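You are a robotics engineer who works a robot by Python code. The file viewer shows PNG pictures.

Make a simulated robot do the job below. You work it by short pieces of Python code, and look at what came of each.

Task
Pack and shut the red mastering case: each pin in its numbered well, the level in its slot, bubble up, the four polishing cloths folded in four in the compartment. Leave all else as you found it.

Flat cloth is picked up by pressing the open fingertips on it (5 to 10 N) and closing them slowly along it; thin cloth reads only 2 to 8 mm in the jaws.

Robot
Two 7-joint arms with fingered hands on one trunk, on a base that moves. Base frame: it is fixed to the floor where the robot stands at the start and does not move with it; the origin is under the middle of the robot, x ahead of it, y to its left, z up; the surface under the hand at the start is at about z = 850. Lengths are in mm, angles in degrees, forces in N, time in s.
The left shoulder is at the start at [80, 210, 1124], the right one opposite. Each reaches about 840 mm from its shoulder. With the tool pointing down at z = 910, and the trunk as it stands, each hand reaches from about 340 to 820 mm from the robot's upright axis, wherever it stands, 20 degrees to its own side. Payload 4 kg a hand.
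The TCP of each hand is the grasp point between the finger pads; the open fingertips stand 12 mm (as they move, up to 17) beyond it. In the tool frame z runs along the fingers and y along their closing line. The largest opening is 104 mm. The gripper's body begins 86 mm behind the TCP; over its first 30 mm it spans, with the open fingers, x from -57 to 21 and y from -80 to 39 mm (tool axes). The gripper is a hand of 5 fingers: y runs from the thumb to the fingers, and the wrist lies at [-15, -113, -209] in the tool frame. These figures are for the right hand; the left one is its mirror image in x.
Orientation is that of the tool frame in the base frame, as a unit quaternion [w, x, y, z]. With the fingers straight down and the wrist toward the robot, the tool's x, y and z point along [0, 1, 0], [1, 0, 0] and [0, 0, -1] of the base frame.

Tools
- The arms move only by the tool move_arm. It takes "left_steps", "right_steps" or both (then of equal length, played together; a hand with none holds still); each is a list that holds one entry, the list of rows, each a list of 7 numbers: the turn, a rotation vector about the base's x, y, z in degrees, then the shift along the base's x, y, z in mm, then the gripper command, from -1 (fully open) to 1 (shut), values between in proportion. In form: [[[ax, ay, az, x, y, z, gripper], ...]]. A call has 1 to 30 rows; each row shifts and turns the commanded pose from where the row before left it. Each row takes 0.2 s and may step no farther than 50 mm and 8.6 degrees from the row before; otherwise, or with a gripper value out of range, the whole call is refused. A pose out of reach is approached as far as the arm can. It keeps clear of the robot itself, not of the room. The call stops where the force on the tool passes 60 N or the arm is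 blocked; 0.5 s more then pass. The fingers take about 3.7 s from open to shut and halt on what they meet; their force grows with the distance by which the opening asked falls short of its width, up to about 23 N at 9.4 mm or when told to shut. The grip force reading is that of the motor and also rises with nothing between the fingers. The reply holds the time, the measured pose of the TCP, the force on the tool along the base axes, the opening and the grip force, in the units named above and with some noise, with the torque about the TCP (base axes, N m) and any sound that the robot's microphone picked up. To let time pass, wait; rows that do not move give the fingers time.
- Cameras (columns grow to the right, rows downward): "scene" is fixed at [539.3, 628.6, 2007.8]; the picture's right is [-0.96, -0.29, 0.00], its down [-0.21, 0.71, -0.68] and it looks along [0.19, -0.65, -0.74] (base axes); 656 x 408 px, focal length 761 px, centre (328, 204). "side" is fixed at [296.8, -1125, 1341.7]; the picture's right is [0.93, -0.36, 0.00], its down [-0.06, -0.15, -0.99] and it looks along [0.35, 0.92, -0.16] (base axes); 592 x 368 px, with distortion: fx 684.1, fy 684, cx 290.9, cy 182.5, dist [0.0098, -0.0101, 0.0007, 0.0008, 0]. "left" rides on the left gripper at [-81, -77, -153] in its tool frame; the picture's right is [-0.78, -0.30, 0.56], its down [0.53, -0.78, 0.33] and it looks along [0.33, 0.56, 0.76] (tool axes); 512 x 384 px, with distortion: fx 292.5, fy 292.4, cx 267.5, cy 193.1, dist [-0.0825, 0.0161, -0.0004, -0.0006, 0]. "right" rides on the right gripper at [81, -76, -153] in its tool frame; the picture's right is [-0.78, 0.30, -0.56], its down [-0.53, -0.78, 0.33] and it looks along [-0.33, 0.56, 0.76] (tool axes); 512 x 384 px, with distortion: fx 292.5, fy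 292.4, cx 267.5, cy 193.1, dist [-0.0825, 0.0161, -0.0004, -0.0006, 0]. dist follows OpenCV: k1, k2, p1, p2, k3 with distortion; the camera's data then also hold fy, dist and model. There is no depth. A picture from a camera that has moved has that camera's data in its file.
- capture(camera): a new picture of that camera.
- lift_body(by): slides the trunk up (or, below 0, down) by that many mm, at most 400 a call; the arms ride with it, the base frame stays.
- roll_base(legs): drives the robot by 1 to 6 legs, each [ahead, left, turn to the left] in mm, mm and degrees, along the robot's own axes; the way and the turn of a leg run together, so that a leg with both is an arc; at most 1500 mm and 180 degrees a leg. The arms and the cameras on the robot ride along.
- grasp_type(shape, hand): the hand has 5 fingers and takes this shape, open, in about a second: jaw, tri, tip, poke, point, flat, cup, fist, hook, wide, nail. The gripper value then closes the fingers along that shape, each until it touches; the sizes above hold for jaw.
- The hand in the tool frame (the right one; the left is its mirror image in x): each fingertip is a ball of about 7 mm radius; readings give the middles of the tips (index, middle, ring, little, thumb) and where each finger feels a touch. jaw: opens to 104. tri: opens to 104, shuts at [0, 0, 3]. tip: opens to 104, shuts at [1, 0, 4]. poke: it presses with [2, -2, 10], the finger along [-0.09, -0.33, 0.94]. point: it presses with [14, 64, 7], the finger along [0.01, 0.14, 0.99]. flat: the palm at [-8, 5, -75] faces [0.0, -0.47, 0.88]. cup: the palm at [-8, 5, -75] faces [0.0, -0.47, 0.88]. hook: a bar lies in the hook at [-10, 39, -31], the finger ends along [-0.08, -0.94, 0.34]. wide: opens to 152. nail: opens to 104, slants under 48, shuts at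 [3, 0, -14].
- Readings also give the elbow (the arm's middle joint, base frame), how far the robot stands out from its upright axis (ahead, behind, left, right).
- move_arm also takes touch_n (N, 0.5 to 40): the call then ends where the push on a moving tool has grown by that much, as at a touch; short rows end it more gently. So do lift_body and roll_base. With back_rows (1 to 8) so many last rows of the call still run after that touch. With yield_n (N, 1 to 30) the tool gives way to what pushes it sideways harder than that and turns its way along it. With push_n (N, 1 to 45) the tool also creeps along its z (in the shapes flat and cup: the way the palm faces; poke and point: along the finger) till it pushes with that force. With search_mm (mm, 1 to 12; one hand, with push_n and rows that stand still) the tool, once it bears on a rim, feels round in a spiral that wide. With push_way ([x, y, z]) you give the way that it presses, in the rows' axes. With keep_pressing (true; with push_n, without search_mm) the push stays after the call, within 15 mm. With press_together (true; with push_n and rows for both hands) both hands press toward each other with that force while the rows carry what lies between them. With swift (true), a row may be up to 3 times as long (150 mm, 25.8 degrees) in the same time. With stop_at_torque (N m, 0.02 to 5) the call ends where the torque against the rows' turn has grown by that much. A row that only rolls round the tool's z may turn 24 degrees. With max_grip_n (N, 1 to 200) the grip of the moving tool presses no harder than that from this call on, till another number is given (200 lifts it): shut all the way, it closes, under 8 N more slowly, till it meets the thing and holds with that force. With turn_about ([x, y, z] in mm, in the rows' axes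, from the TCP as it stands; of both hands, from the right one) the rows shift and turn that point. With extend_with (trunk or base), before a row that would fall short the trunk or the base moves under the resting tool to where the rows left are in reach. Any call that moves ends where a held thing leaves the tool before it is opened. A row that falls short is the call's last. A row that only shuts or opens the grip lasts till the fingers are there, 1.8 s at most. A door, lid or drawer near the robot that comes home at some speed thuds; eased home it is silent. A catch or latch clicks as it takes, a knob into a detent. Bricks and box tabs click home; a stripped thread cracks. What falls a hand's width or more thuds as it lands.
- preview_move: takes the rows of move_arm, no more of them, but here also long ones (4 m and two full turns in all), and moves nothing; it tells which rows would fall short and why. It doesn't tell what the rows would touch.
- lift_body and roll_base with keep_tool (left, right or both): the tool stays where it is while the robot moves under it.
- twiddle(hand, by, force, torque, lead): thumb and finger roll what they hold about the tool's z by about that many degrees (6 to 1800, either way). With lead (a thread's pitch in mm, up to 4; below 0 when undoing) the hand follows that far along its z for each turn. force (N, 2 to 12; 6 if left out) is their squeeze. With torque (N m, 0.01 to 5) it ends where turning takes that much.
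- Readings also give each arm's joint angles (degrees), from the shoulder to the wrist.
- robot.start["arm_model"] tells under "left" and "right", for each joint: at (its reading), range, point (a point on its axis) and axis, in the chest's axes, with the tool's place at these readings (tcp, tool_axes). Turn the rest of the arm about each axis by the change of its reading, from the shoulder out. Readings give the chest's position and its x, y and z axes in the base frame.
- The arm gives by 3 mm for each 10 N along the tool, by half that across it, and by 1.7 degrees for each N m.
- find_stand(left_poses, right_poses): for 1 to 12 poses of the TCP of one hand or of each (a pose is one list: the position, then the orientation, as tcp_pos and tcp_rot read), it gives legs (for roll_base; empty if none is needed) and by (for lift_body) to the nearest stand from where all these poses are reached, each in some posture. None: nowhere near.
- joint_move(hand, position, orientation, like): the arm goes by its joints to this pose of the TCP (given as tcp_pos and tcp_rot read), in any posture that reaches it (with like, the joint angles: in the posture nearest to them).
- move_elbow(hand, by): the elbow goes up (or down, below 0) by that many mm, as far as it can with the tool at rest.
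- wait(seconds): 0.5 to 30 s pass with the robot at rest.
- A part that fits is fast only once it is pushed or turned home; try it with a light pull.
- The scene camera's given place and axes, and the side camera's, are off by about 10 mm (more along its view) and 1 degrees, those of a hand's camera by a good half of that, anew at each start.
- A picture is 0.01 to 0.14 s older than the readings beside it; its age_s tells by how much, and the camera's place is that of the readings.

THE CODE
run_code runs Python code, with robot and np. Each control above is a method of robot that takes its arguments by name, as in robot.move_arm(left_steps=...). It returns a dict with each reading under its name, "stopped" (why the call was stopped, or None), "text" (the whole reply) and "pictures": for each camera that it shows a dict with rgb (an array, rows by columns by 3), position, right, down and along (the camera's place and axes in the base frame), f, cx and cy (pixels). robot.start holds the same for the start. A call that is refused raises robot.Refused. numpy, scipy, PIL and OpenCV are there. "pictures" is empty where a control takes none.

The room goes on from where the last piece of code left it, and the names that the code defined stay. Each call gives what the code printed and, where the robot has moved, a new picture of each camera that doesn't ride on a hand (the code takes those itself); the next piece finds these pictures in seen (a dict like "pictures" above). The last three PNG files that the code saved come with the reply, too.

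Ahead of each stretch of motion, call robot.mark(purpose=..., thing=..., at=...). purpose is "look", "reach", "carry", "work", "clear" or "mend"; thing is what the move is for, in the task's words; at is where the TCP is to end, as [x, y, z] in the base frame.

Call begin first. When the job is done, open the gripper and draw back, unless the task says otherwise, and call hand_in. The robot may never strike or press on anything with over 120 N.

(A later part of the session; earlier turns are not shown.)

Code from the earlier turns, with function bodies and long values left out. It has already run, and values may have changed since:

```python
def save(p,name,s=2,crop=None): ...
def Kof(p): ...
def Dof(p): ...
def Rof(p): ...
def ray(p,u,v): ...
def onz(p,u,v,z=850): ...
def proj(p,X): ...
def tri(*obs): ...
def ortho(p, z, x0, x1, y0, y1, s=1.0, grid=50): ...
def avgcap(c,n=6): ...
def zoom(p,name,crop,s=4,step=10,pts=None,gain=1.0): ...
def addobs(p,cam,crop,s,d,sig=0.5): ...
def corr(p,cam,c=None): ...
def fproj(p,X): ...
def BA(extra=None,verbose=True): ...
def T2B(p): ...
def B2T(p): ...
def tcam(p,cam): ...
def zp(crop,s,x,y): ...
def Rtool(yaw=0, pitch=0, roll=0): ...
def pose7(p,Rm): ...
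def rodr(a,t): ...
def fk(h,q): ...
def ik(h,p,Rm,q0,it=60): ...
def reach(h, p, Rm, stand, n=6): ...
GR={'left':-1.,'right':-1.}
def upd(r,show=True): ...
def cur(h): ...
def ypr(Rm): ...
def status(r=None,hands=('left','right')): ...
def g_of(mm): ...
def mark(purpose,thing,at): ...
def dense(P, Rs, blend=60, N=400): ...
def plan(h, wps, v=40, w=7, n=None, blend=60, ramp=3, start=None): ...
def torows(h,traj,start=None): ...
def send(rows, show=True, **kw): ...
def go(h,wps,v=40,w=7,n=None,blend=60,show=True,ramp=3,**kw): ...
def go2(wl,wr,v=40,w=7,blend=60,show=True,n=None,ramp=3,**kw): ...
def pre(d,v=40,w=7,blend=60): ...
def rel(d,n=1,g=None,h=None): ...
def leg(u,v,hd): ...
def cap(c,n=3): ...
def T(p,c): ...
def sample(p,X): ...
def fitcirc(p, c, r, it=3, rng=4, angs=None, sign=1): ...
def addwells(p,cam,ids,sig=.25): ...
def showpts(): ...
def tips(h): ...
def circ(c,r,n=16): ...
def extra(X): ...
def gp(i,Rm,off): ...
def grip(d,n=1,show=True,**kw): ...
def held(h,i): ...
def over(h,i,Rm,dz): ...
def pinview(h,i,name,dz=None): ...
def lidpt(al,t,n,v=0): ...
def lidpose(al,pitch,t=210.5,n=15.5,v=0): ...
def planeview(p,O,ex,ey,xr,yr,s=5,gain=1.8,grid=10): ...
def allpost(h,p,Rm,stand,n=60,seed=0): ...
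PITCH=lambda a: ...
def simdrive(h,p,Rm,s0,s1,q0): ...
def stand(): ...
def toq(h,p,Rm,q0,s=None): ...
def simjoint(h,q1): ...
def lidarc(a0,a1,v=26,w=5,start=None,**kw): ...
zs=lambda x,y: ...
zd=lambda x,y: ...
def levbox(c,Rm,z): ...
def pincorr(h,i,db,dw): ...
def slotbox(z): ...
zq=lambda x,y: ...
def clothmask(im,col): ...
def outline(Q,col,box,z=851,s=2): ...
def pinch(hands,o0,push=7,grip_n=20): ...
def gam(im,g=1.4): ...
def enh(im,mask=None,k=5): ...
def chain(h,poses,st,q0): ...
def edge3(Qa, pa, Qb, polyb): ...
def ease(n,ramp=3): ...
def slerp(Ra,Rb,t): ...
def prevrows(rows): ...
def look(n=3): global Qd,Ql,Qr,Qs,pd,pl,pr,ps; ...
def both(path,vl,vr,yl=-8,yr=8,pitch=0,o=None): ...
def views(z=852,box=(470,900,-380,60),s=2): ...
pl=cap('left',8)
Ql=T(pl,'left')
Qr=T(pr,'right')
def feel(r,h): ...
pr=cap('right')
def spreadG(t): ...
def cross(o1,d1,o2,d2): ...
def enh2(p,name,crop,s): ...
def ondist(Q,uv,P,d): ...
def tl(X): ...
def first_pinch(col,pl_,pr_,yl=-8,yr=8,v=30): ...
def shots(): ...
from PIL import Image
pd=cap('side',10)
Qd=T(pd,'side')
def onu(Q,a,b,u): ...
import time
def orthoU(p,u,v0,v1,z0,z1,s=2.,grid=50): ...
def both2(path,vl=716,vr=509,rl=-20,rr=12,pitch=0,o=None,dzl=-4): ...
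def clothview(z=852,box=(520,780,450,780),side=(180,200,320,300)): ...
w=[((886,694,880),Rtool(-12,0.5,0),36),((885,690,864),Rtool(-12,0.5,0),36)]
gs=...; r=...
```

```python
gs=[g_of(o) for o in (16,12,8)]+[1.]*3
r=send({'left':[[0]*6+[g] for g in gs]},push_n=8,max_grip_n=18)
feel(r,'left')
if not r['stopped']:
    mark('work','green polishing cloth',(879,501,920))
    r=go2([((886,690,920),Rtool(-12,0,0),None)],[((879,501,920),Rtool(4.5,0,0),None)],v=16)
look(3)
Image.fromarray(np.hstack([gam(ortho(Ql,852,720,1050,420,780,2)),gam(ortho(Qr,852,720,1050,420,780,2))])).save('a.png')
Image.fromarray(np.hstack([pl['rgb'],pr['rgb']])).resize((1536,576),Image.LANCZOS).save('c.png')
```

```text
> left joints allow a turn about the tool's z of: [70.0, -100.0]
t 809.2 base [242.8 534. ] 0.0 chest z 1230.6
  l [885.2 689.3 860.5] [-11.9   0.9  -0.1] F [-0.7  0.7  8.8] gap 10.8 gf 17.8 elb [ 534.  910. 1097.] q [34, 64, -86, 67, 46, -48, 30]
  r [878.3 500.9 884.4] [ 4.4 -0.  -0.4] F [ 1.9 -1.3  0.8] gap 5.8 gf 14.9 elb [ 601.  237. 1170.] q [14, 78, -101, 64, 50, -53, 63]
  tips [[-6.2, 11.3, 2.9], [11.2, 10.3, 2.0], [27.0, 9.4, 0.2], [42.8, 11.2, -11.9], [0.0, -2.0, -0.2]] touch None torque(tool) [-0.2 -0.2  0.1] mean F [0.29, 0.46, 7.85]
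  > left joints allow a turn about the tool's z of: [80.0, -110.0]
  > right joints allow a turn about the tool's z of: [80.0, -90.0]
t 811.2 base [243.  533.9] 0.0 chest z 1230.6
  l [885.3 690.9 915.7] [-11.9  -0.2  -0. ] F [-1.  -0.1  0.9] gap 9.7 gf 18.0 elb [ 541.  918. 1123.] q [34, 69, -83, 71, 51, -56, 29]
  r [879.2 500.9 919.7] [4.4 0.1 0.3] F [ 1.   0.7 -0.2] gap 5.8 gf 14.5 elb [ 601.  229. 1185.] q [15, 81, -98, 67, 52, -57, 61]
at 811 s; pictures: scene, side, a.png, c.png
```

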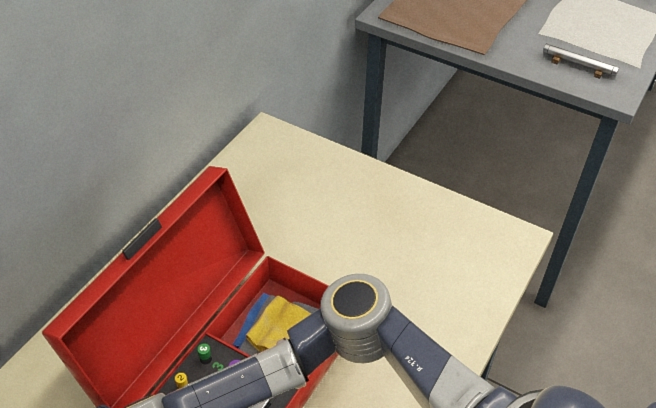

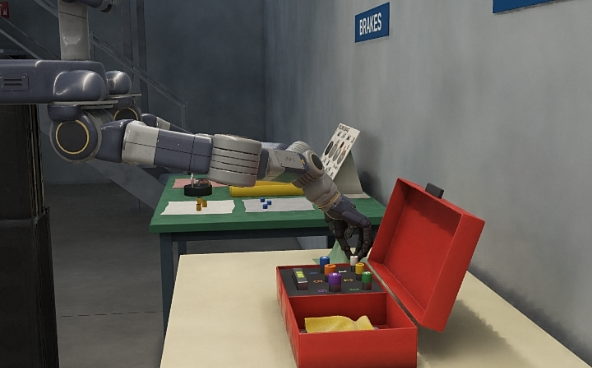

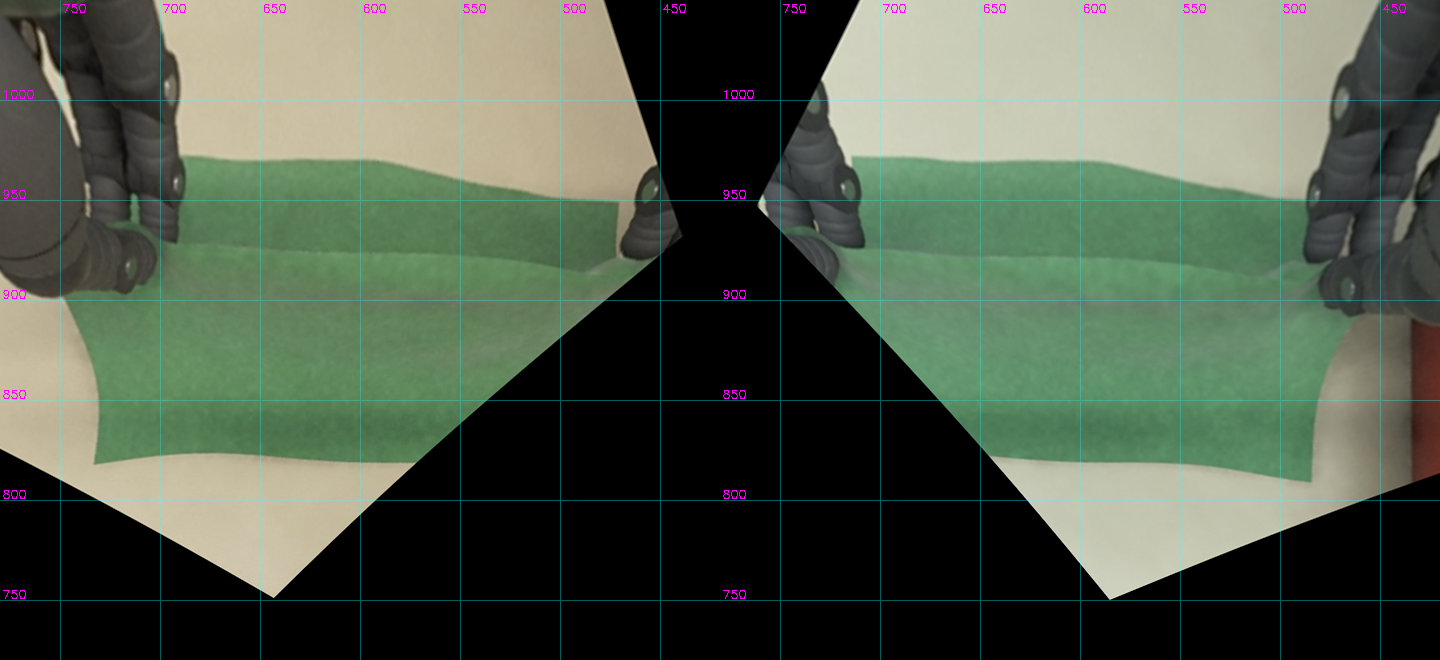

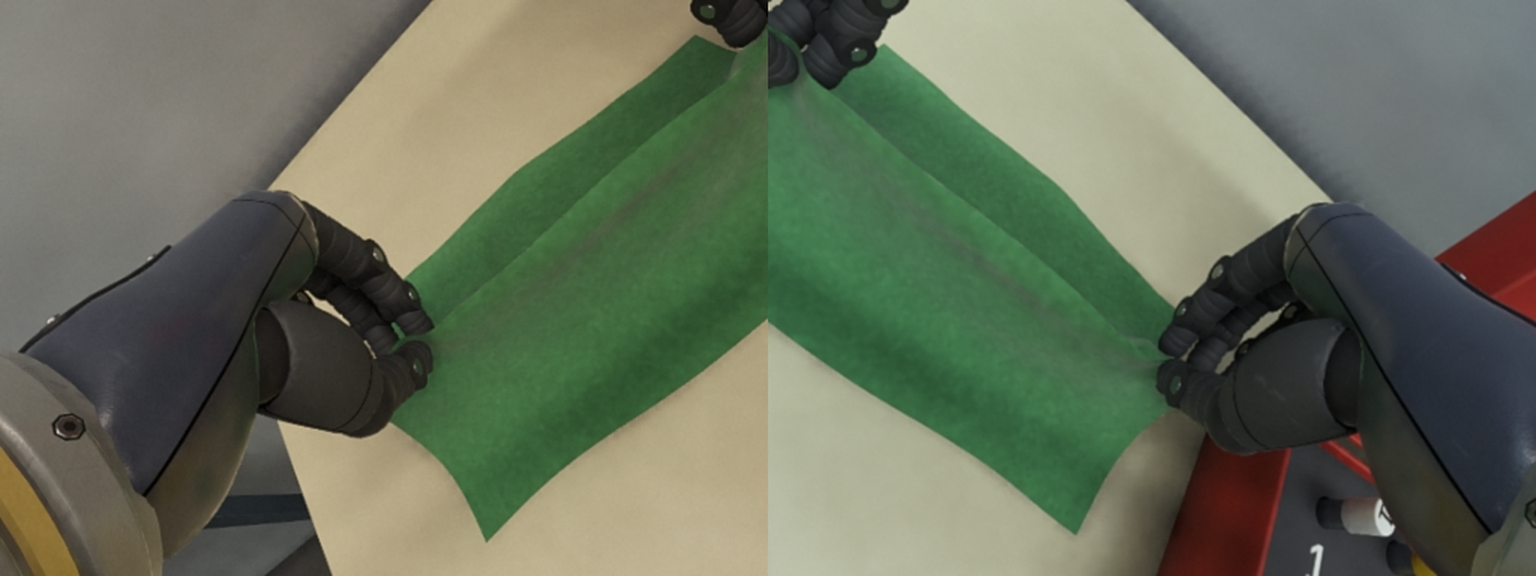

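```python
def bothg(path,dv=0,du=6,o=None,pitch=0):
    return ([((u+du,692+dv*k,z),Rtool(-12,pitch,0),o) for u,z,k in path],[((u,501+dv*k,z),Rtool(4.5,pitch,0),o) for u,z,k in path])
mark('work','green polishing cloth',(815,516,1000))
wl,wr=bothg([(879,975,0),(860,1000,0.3),(815,1000,1)],dv=15)
r=go2(wl,wr,v=22,blend=25)
time.sleep(0.5)
look(3)
zoom(pd,'b.png',(260,170,380,290),8,gain=1.3)
Image.fromarray(np.hstack([pl['rgb'],pr['rgb']])).resize((1536,576),Image.LANCZOS).save('c.png')
```

```text
> left joints allow a turn about the tool's z of: [120.0, -140.0]
  > right joints allow a turn about the tool's z of: [110.0, -130.0]
t 813.5 base [243.  533.9] 0.0 chest z 1231.4
  l [821.2 706.8 998.9] [-11.9  -0.2  -0. ] F [0.1 1.2 2. ] gap 9.7 gf 17.6 elb [ 512.  963. 1153.] q [45, 76, -80, 92, 55, -69, 34]
  r [ 815.2  516.7 1000.1] [ 4.6 -0.3 -0.2] F [2.2 2.4 0.1] gap 5.8 gf 15.2 elb [ 598.  212. 1235.] q [18, 90, -94, 85, 56, -70, 69]
at 814 s; pictures: scene, side, b.png, c.png
```

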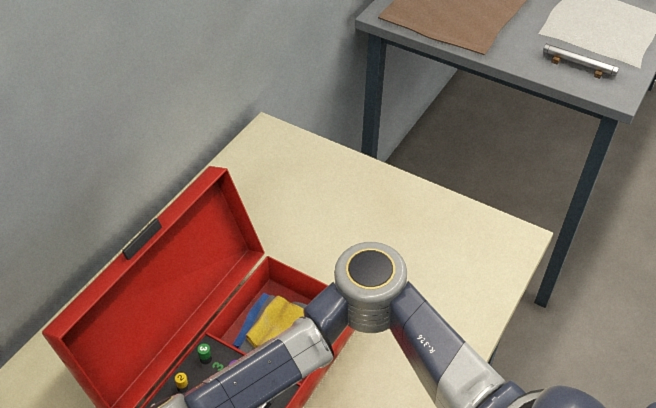

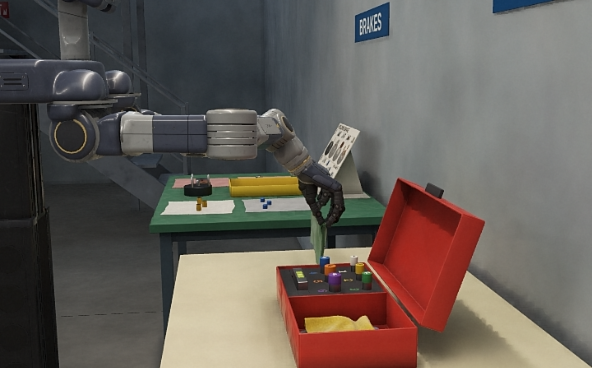

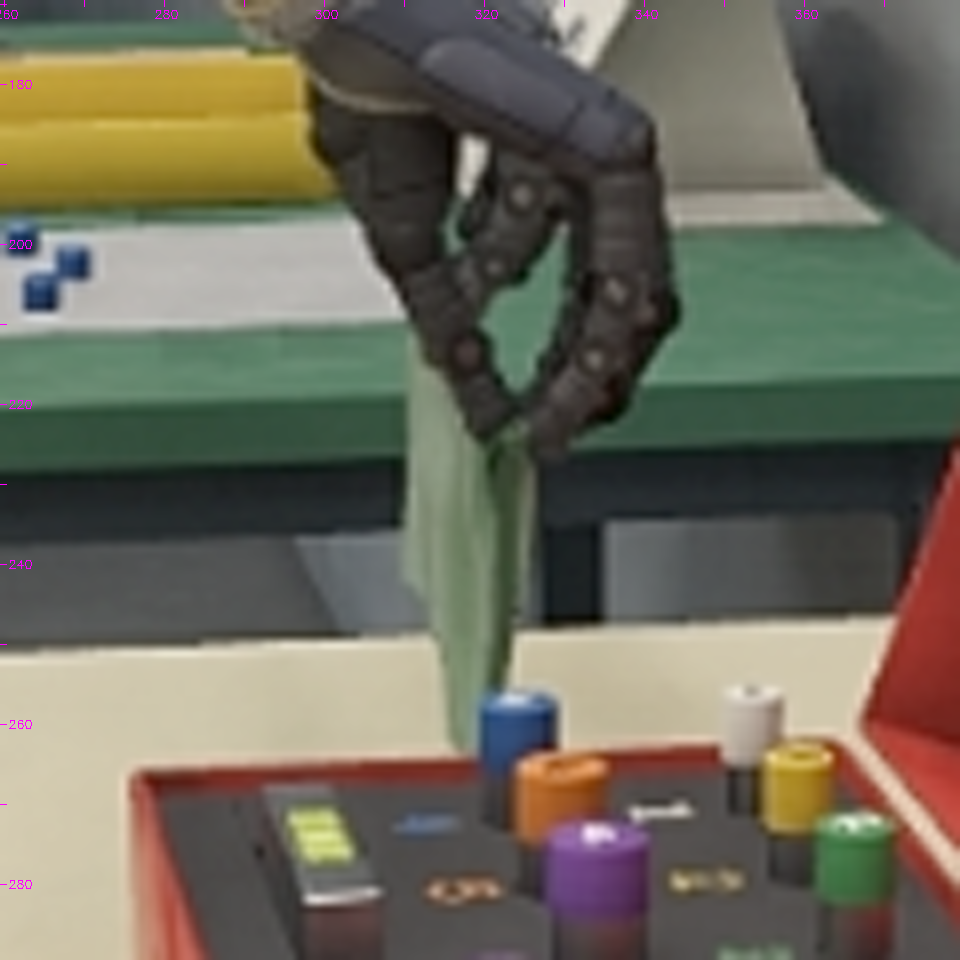

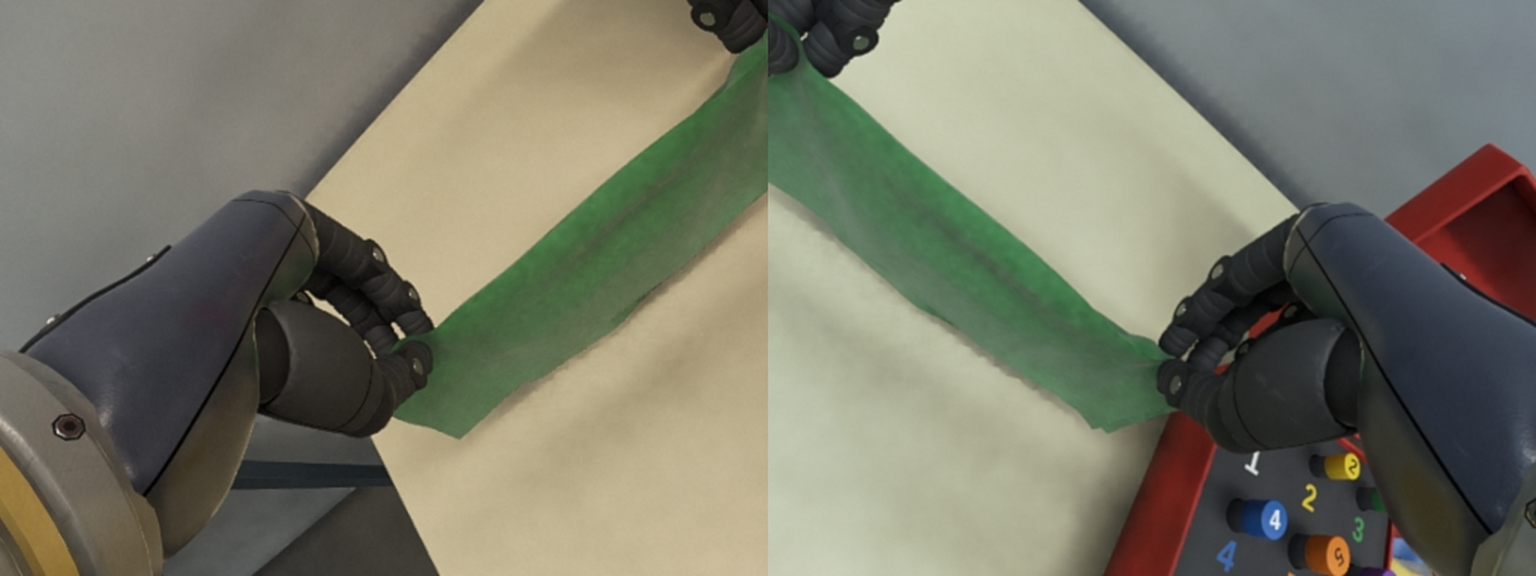

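```python
mark('work','green polishing cloth',(680,516,871))
wl,wr=bothg([(798,975,1),(712,897,1),(680,871,1)],dv=15,du=2)
pre({'left':wl,'right':wr},v=22,blend=25)
r=go2(wl,wr,v=22,blend=25)
clothview(854,(600,860,450,780),(220,210,330,300))
```

```text
12 rows: every row is in reach
left fingertips at the last pose, as now bent (base frame): [[845.0, 501.0, 869.0], [851.0, 517.0, 870.0], [857.0, 533.0, 872.0], [866.0, 546.0, 884.0], [836.0, 512.0, 873.0]]
right fingertips at the last pose, as now bent (base frame): [[798.0, 332.0, 867.0], [795.0, 315.0, 868.0], [788.0, 300.0, 870.0], [787.0, 284.0, 883.0], [783.0, 331.0, 869.0]]
  > left joints allow a turn about the tool's z of: [210.0, -70.0]
  > right joints allow a turn about the tool's z of: [100.0, -60.0]
t 816.7 base [243.  533.9] 0.0 chest z 1230.4
  l [681.8 707.1 872. ] [-12.3   0.1   0.1] F [-0.3  0.2  2.7] gap 9.7 gf 18.2 elb [ 393.  987. 1067.] q [69, 56, -107, 114, 27, -62, 45]
  r [679.5 516.  870.7] [4.8 0.2 0. ] F [1.4 0.8 0.3] gap 5.8 gf 15.2 elb [ 583.  201. 1157.] q [22, 74, -112, 105, 29, -74, 96]
at 817 s; pictures: scene, side, a.png, b.png, c.png
```

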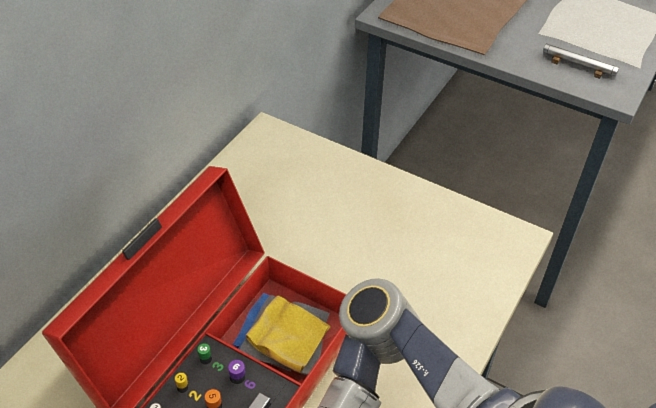

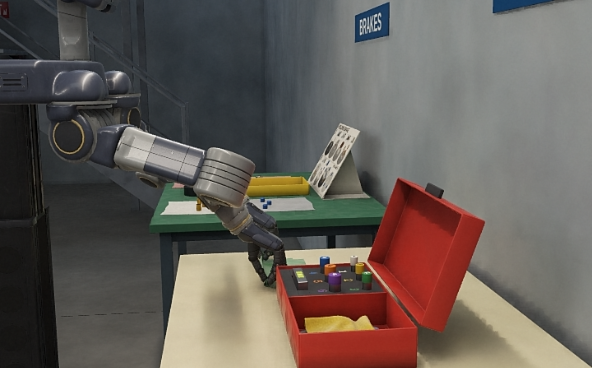

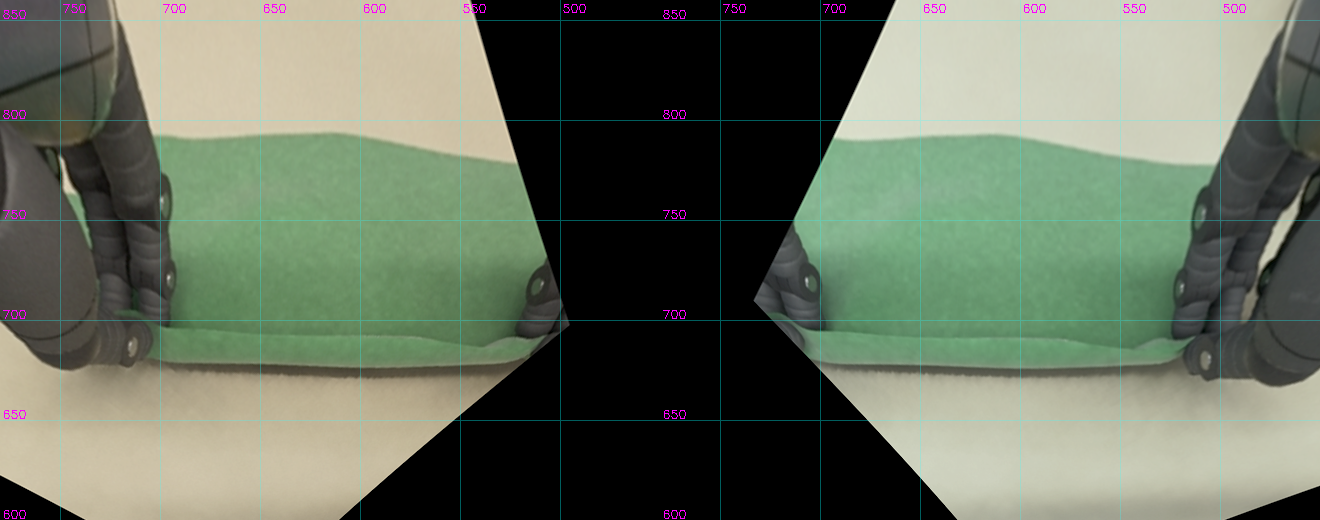

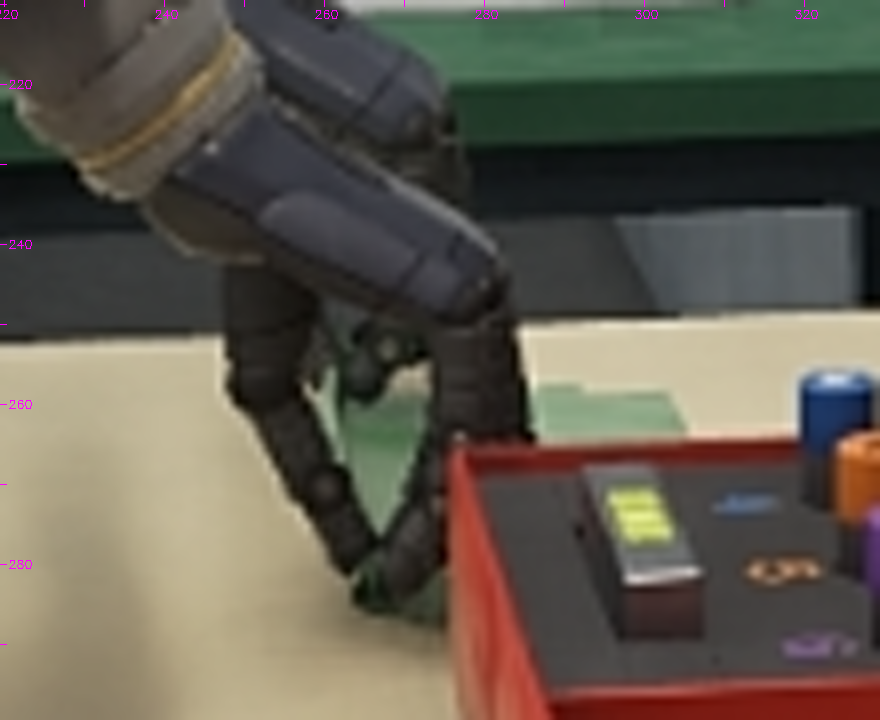

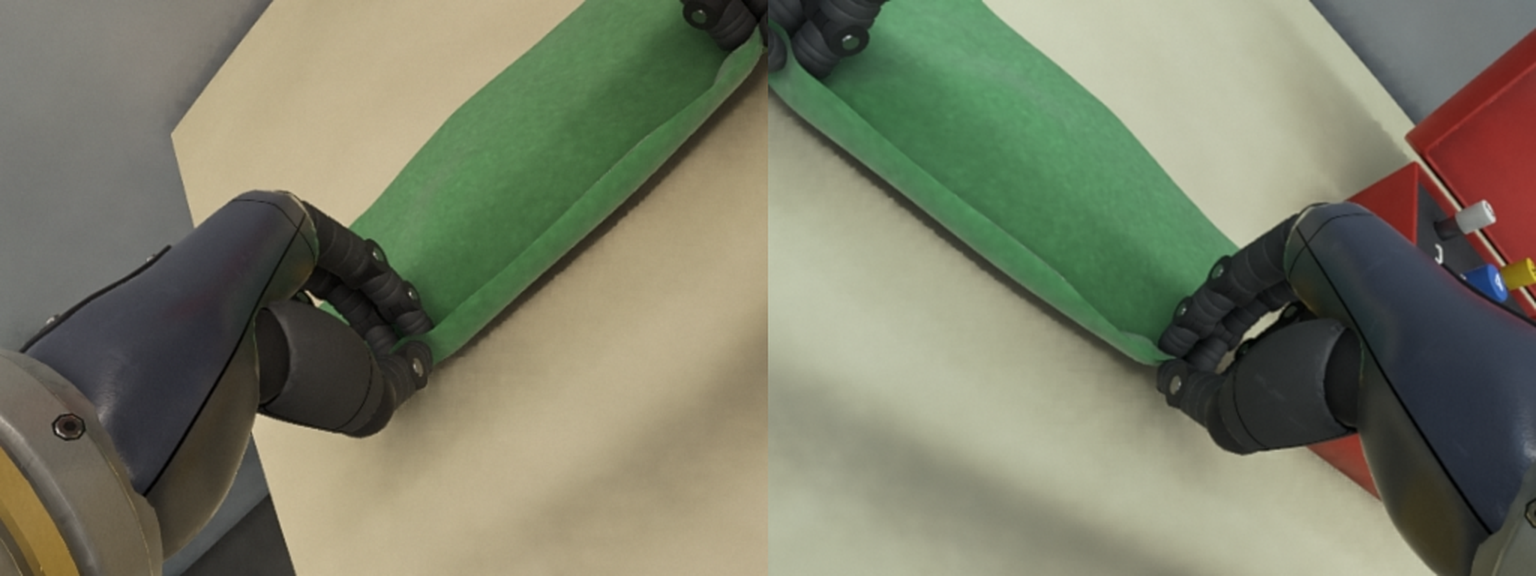

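```python
wl=[((668,707,872),Rtool(-12,32,0),None)]
wr=[((666,516,872),Rtool(4.5,32,0),None)]
pre({'left':wl,'right':wr},v=20,w=6)
r=go2(wl,wr,v=20,w=6)
clothview(854,(600,860,450,780),(220,210,330,300))
```

```text
9 rows: every row is in reach
left fingertips at the last pose, as now bent (base frame): [[831.0, 505.0, 875.0], [837.0, 521.0, 875.0], [843.0, 537.0, 876.0], [846.0, 553.0, 887.0], [822.0, 516.0, 872.0]]
right fingertips at the last pose, as now bent (base frame): [[786.0, 335.0, 874.0], [782.0, 319.0, 874.0], [774.0, 304.0, 873.0], [766.0, 289.0, 886.0], [771.0, 334.0, 868.0]]
  > left joints allow a turn about the tool's z of: [300.0, -10.0]
  > right joints allow a turn about the tool's z of: [280.0, -350.0]
t 819.0 base [243.  533.9] 0.0 chest z 1230.4
  l [667.6 707.1 871.7] [-11.7  32.   -0.2] F [ 1.4 -1.   1.5] gap 8.5 gf 17.5 elb [ 243.  960. 1035.] q [107, 46, -143, 116, -41, -28, 76]
  r [666.3 516.2 871.7] [ 4.  32.   0.3] F [ 0.4 -0.4 -1.8] gap 5.5 gf 14.9 elb [ 580.  237. 1109.] q [16, 64, -132, 108, -16, -96, 121]
at 819 s; pictures: scene, side, a.png, b.png, c.png
```

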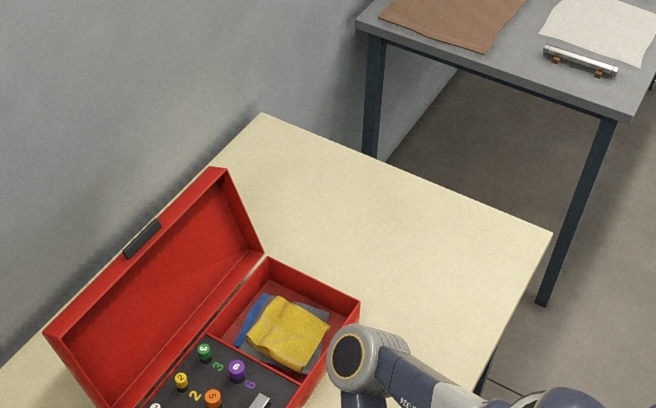

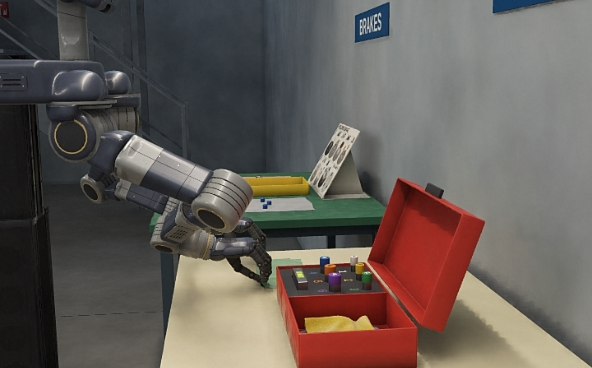

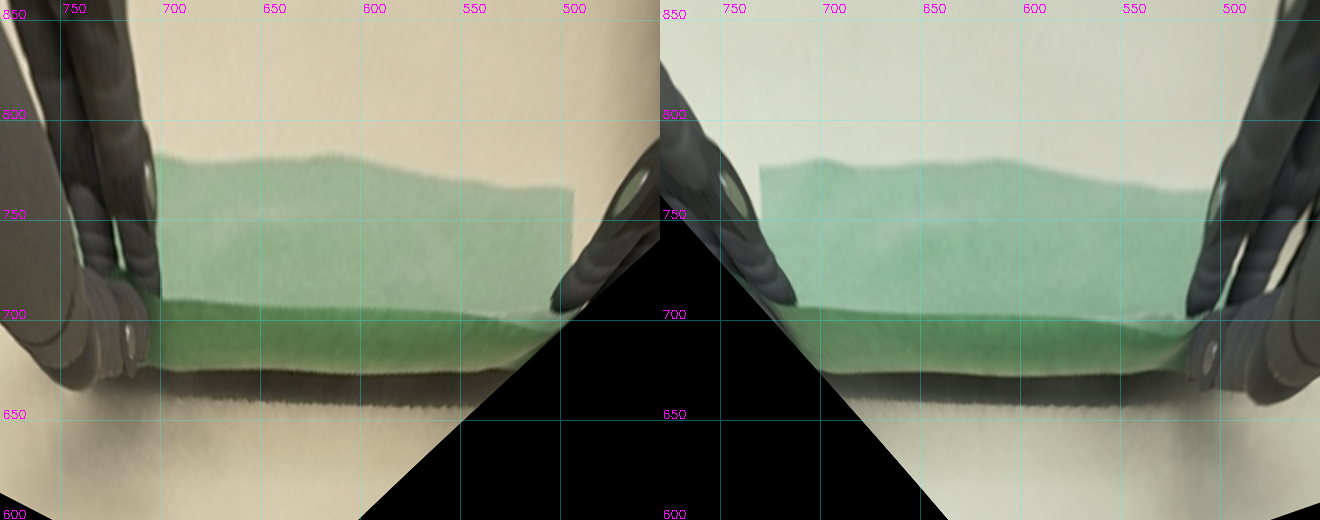

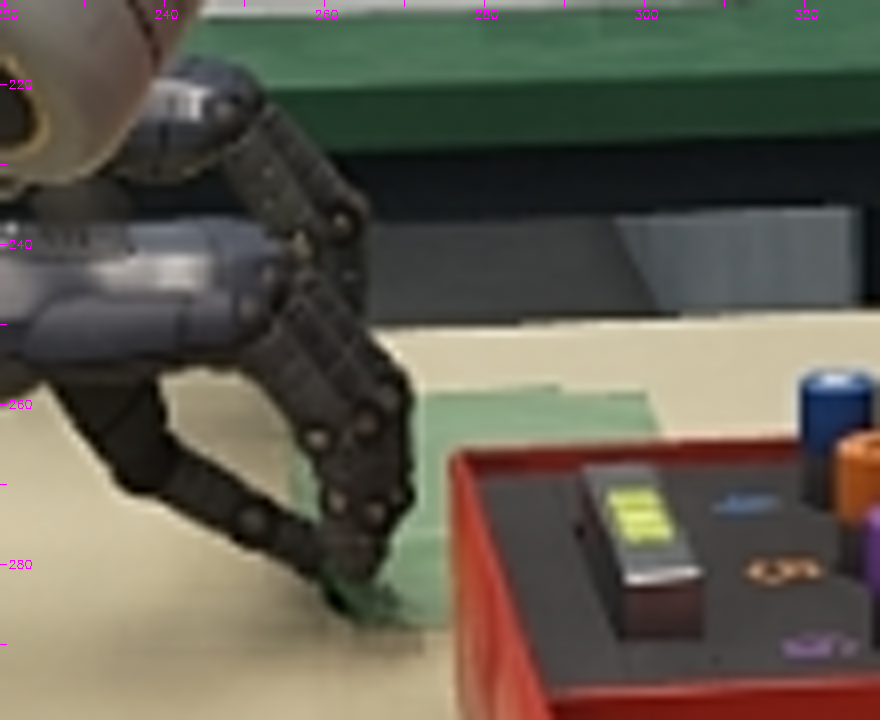

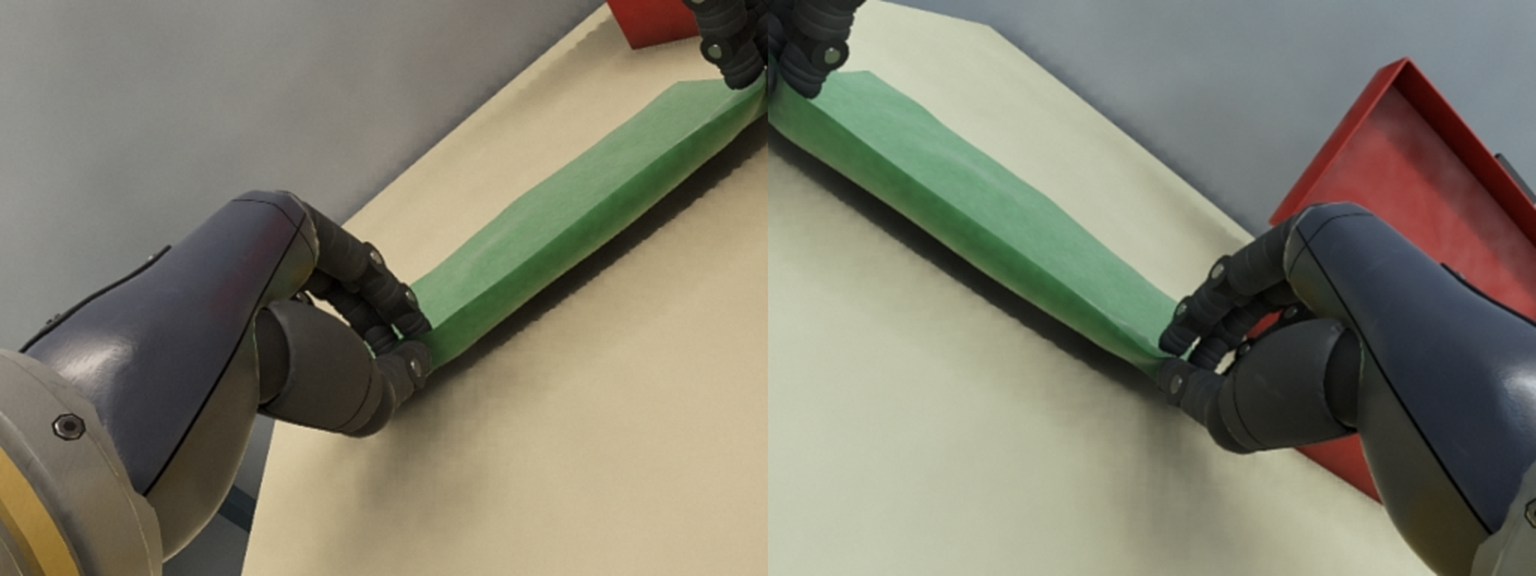

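```python
mark('clear','green polishing cloth',(690,560,985))
wl=[((660,707,870),Rtool(-12,18,0),26),((640,709,868),Rtool(-12,3,0),26),((634,715,890),Rtool(-12,0,0),26),((660,745,940),Rtool(-10,0,-6),44),((720,795,990),Rtool(-8,0,-15),44)]
wr=[((658,516,870),Rtool(4.5,18,0),26),((638,515,868),Rtool(4.5,3,0),26),((632,513,890),Rtool(4.5,0,0),26),((655,525,940),Rtool(18,0,0),46),((700,560,985),Rtool(42,0,0),46)]
# the stroke, then the rise
r=go2(wl[:2],wr[:2],v=10,w=5,blend=10,show=False)
pre({'left':wl[2:],'right':wr[2:]},v=32,blend=25)
r=go2(wl[2:],wr[2:],v=32,blend=25)
clothview(854,(600,860,450,780),(220,210,330,300))
```

```text
10 rows: every row is in reach
left fingertips at the last pose, as now bent (base frame): [[913.0, 574.0, 987.0], [919.0, 589.0, 983.0], [927.0, 605.0, 982.0], [935.0, 620.0, 990.0], [877.0, 595.0, 987.0]]
right fingertips at the last pose, as now bent (base frame): [[834.0, 380.0, 981.0], [841.0, 365.0, 981.0], [850.0, 350.0, 985.0], [858.0, 339.0, 997.0], [800.0, 356.0, 982.0]]
  > left joints allow a turn about the tool's z of: [180.0, -180.0]
  > right joints allow a turn about the tool's z of: [150.0, -180.0]
t 824.2 base [243.  533.9] 0.0 chest z 1231.1
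  l [719.5 794.3 988.7] [ -8.3  -0.2 -14.8] F [-0.3  1.   1.4] gap 43.9 gf 0.0 elb [ 367. 1042. 1231.] q [77, 89, -99, 107, 84, -42, 28]
  r [699.8 559.3 984.6] [41.9 -0.1 -0.1] F [-1.  -1.8 -0.8] gap 43.0 gf 0.1 elb [ 581.  177. 1236.] q [26, 90, -98, 104, 62, -54, 46]
at 824 s; pictures: scene, side, a.png, b.png, c.png
```

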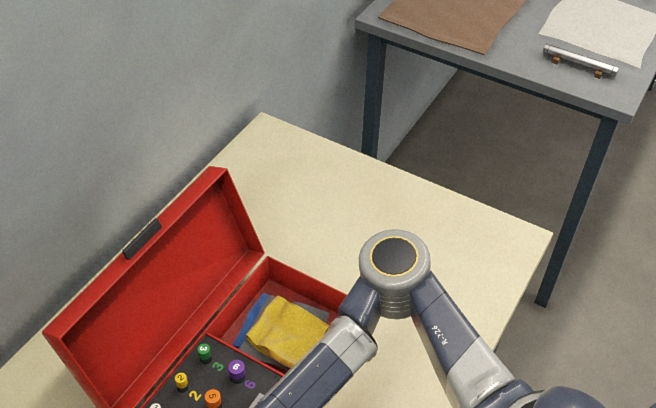

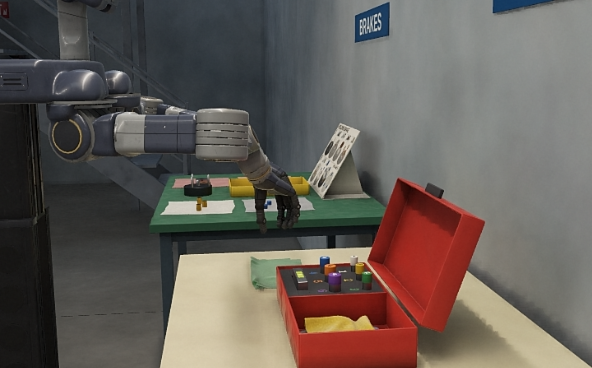

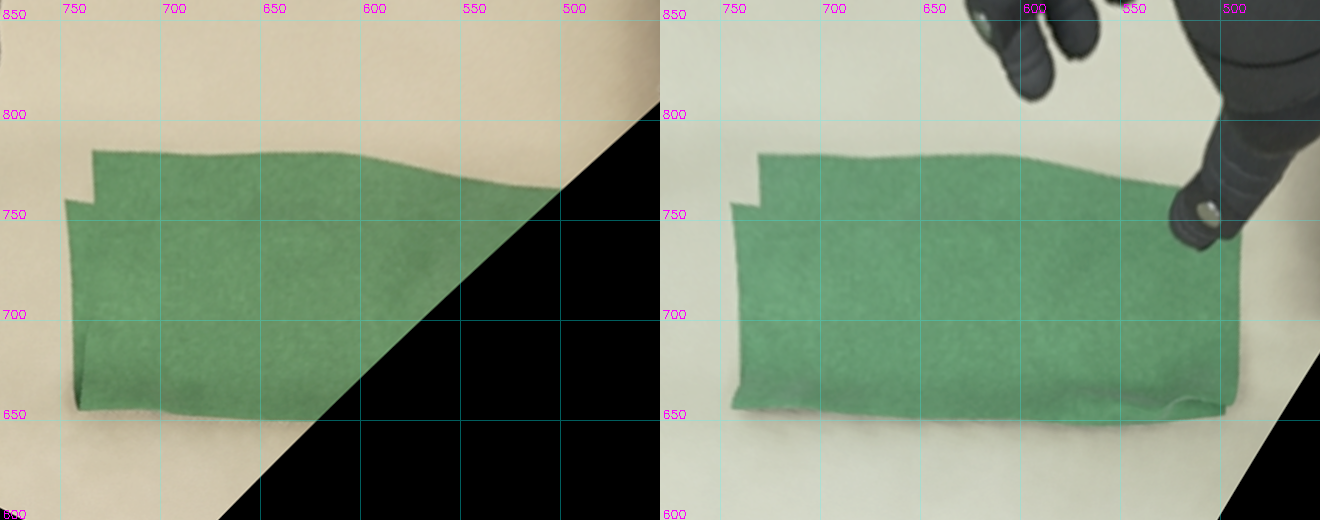

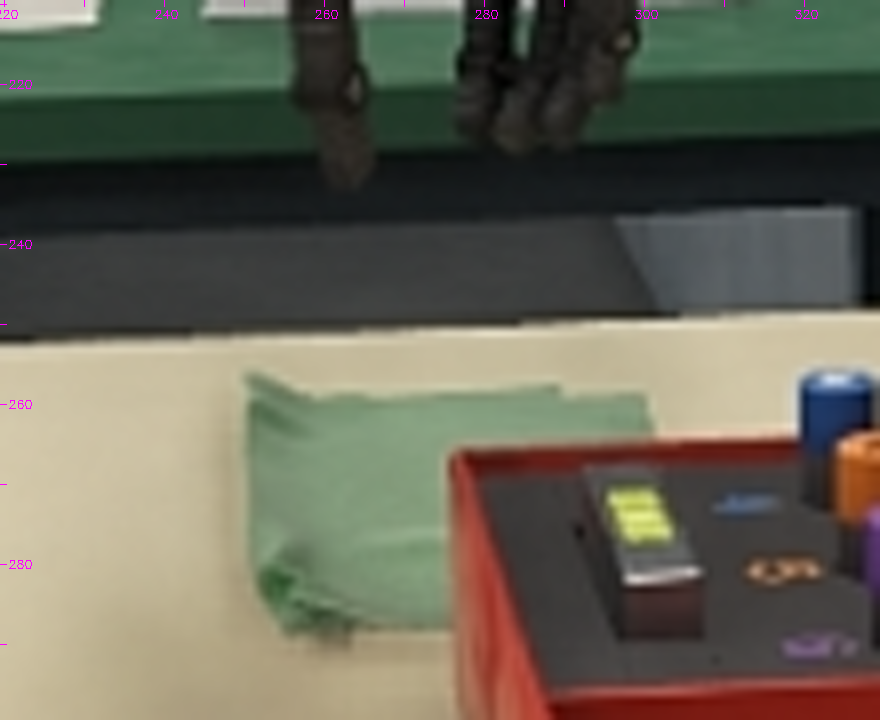

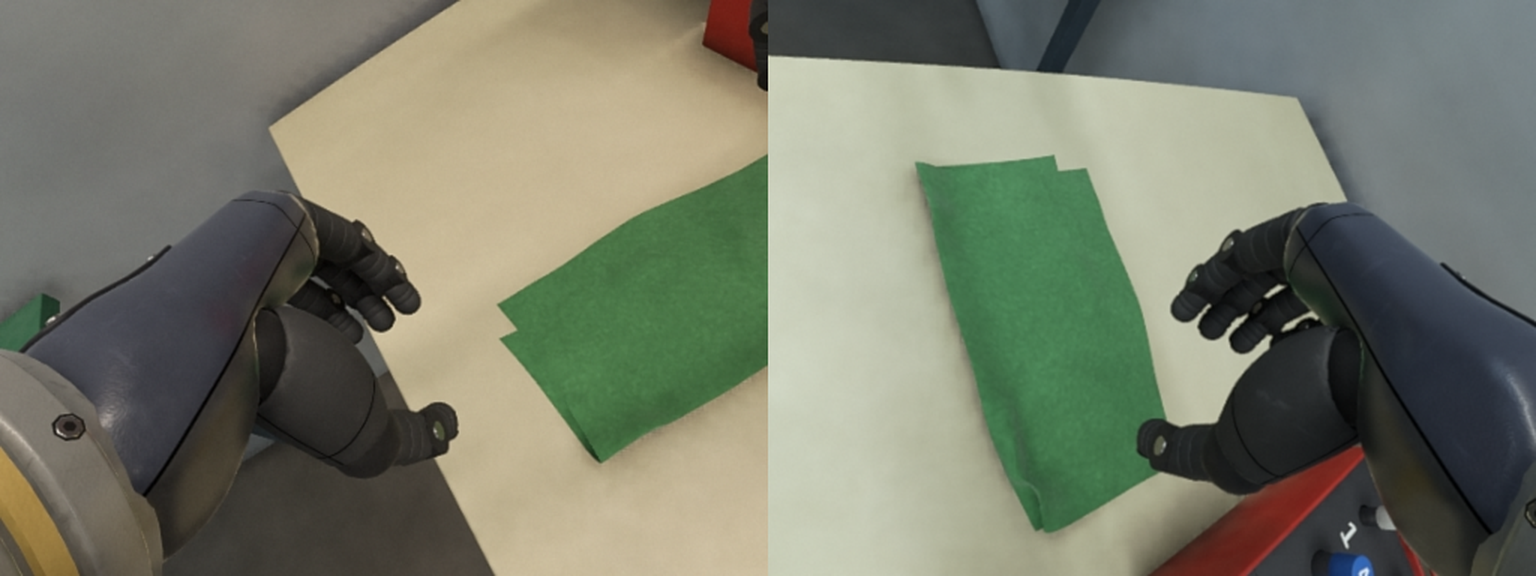

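```python
w=[((708,610,920),Rtool(85,0.5,0),None),((709,614,866),Rtool(90,0.5,0),48)]
pre({'right':w},v=30)
mark('reach','green polishing cloth',(709,614,866))
r=go('right',w,v=30,blend=30,show=False)
mark('work','green polishing cloth',(709,614,862))
gs=[GR['right']]*6+[g_of(o) for o in (44,40,36,32,28)]
r=send({'right':[[0]*6+[g] for g in gs]},push_n=7,max_grip_n=20)
feel(r,'right')
clothview(854,(600,860,450,780),(220,210,330,300))
```

```text
11 rows: every row is in reach
right fingertips at the last pose, as now bent (base frame): [[842.0, 447.0, 862.0], [859.0, 442.0, 862.0], [876.0, 439.0, 866.0], [890.0, 437.0, 878.0], [833.0, 386.0, 863.0]]
  > right joints allow a turn about the tool's z of: [20.0, -80.0]
t 831.1 base [243.  533.9] 0.0 chest z 1230.1
  l [719.6 794.9 989.1] [ -8.3  -0.2 -14.8] F [-1.2  0.5  0.6] gap 43.9 gf 0.0 elb [ 367. 1042. 1231.] q [77, 90, -99, 107, 84, -42, 28]
  r [709.2 615.1 861.2] [90.4  0.5 -0.1] F [0.3 0.8 5.4] gap 24.4 gf 3.3 elb [ 589.  236. 1131.] q [14, 70, -97, 71, 98, -47, -44]
  tips [[5.9, 17.3, 3.0], [-11.1, 19.7, 2.9], [-27.9, 16.6, 0.1], [-43.1, 18.7, -10.9], [1.1, -10.6, 0.7]] touch None torque(tool) [0.1 0.1 0. ] mean F [0.65, 0.42, 5.98]
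at 831 s; pictures: scene, side, a.png, b.png, c.png
```

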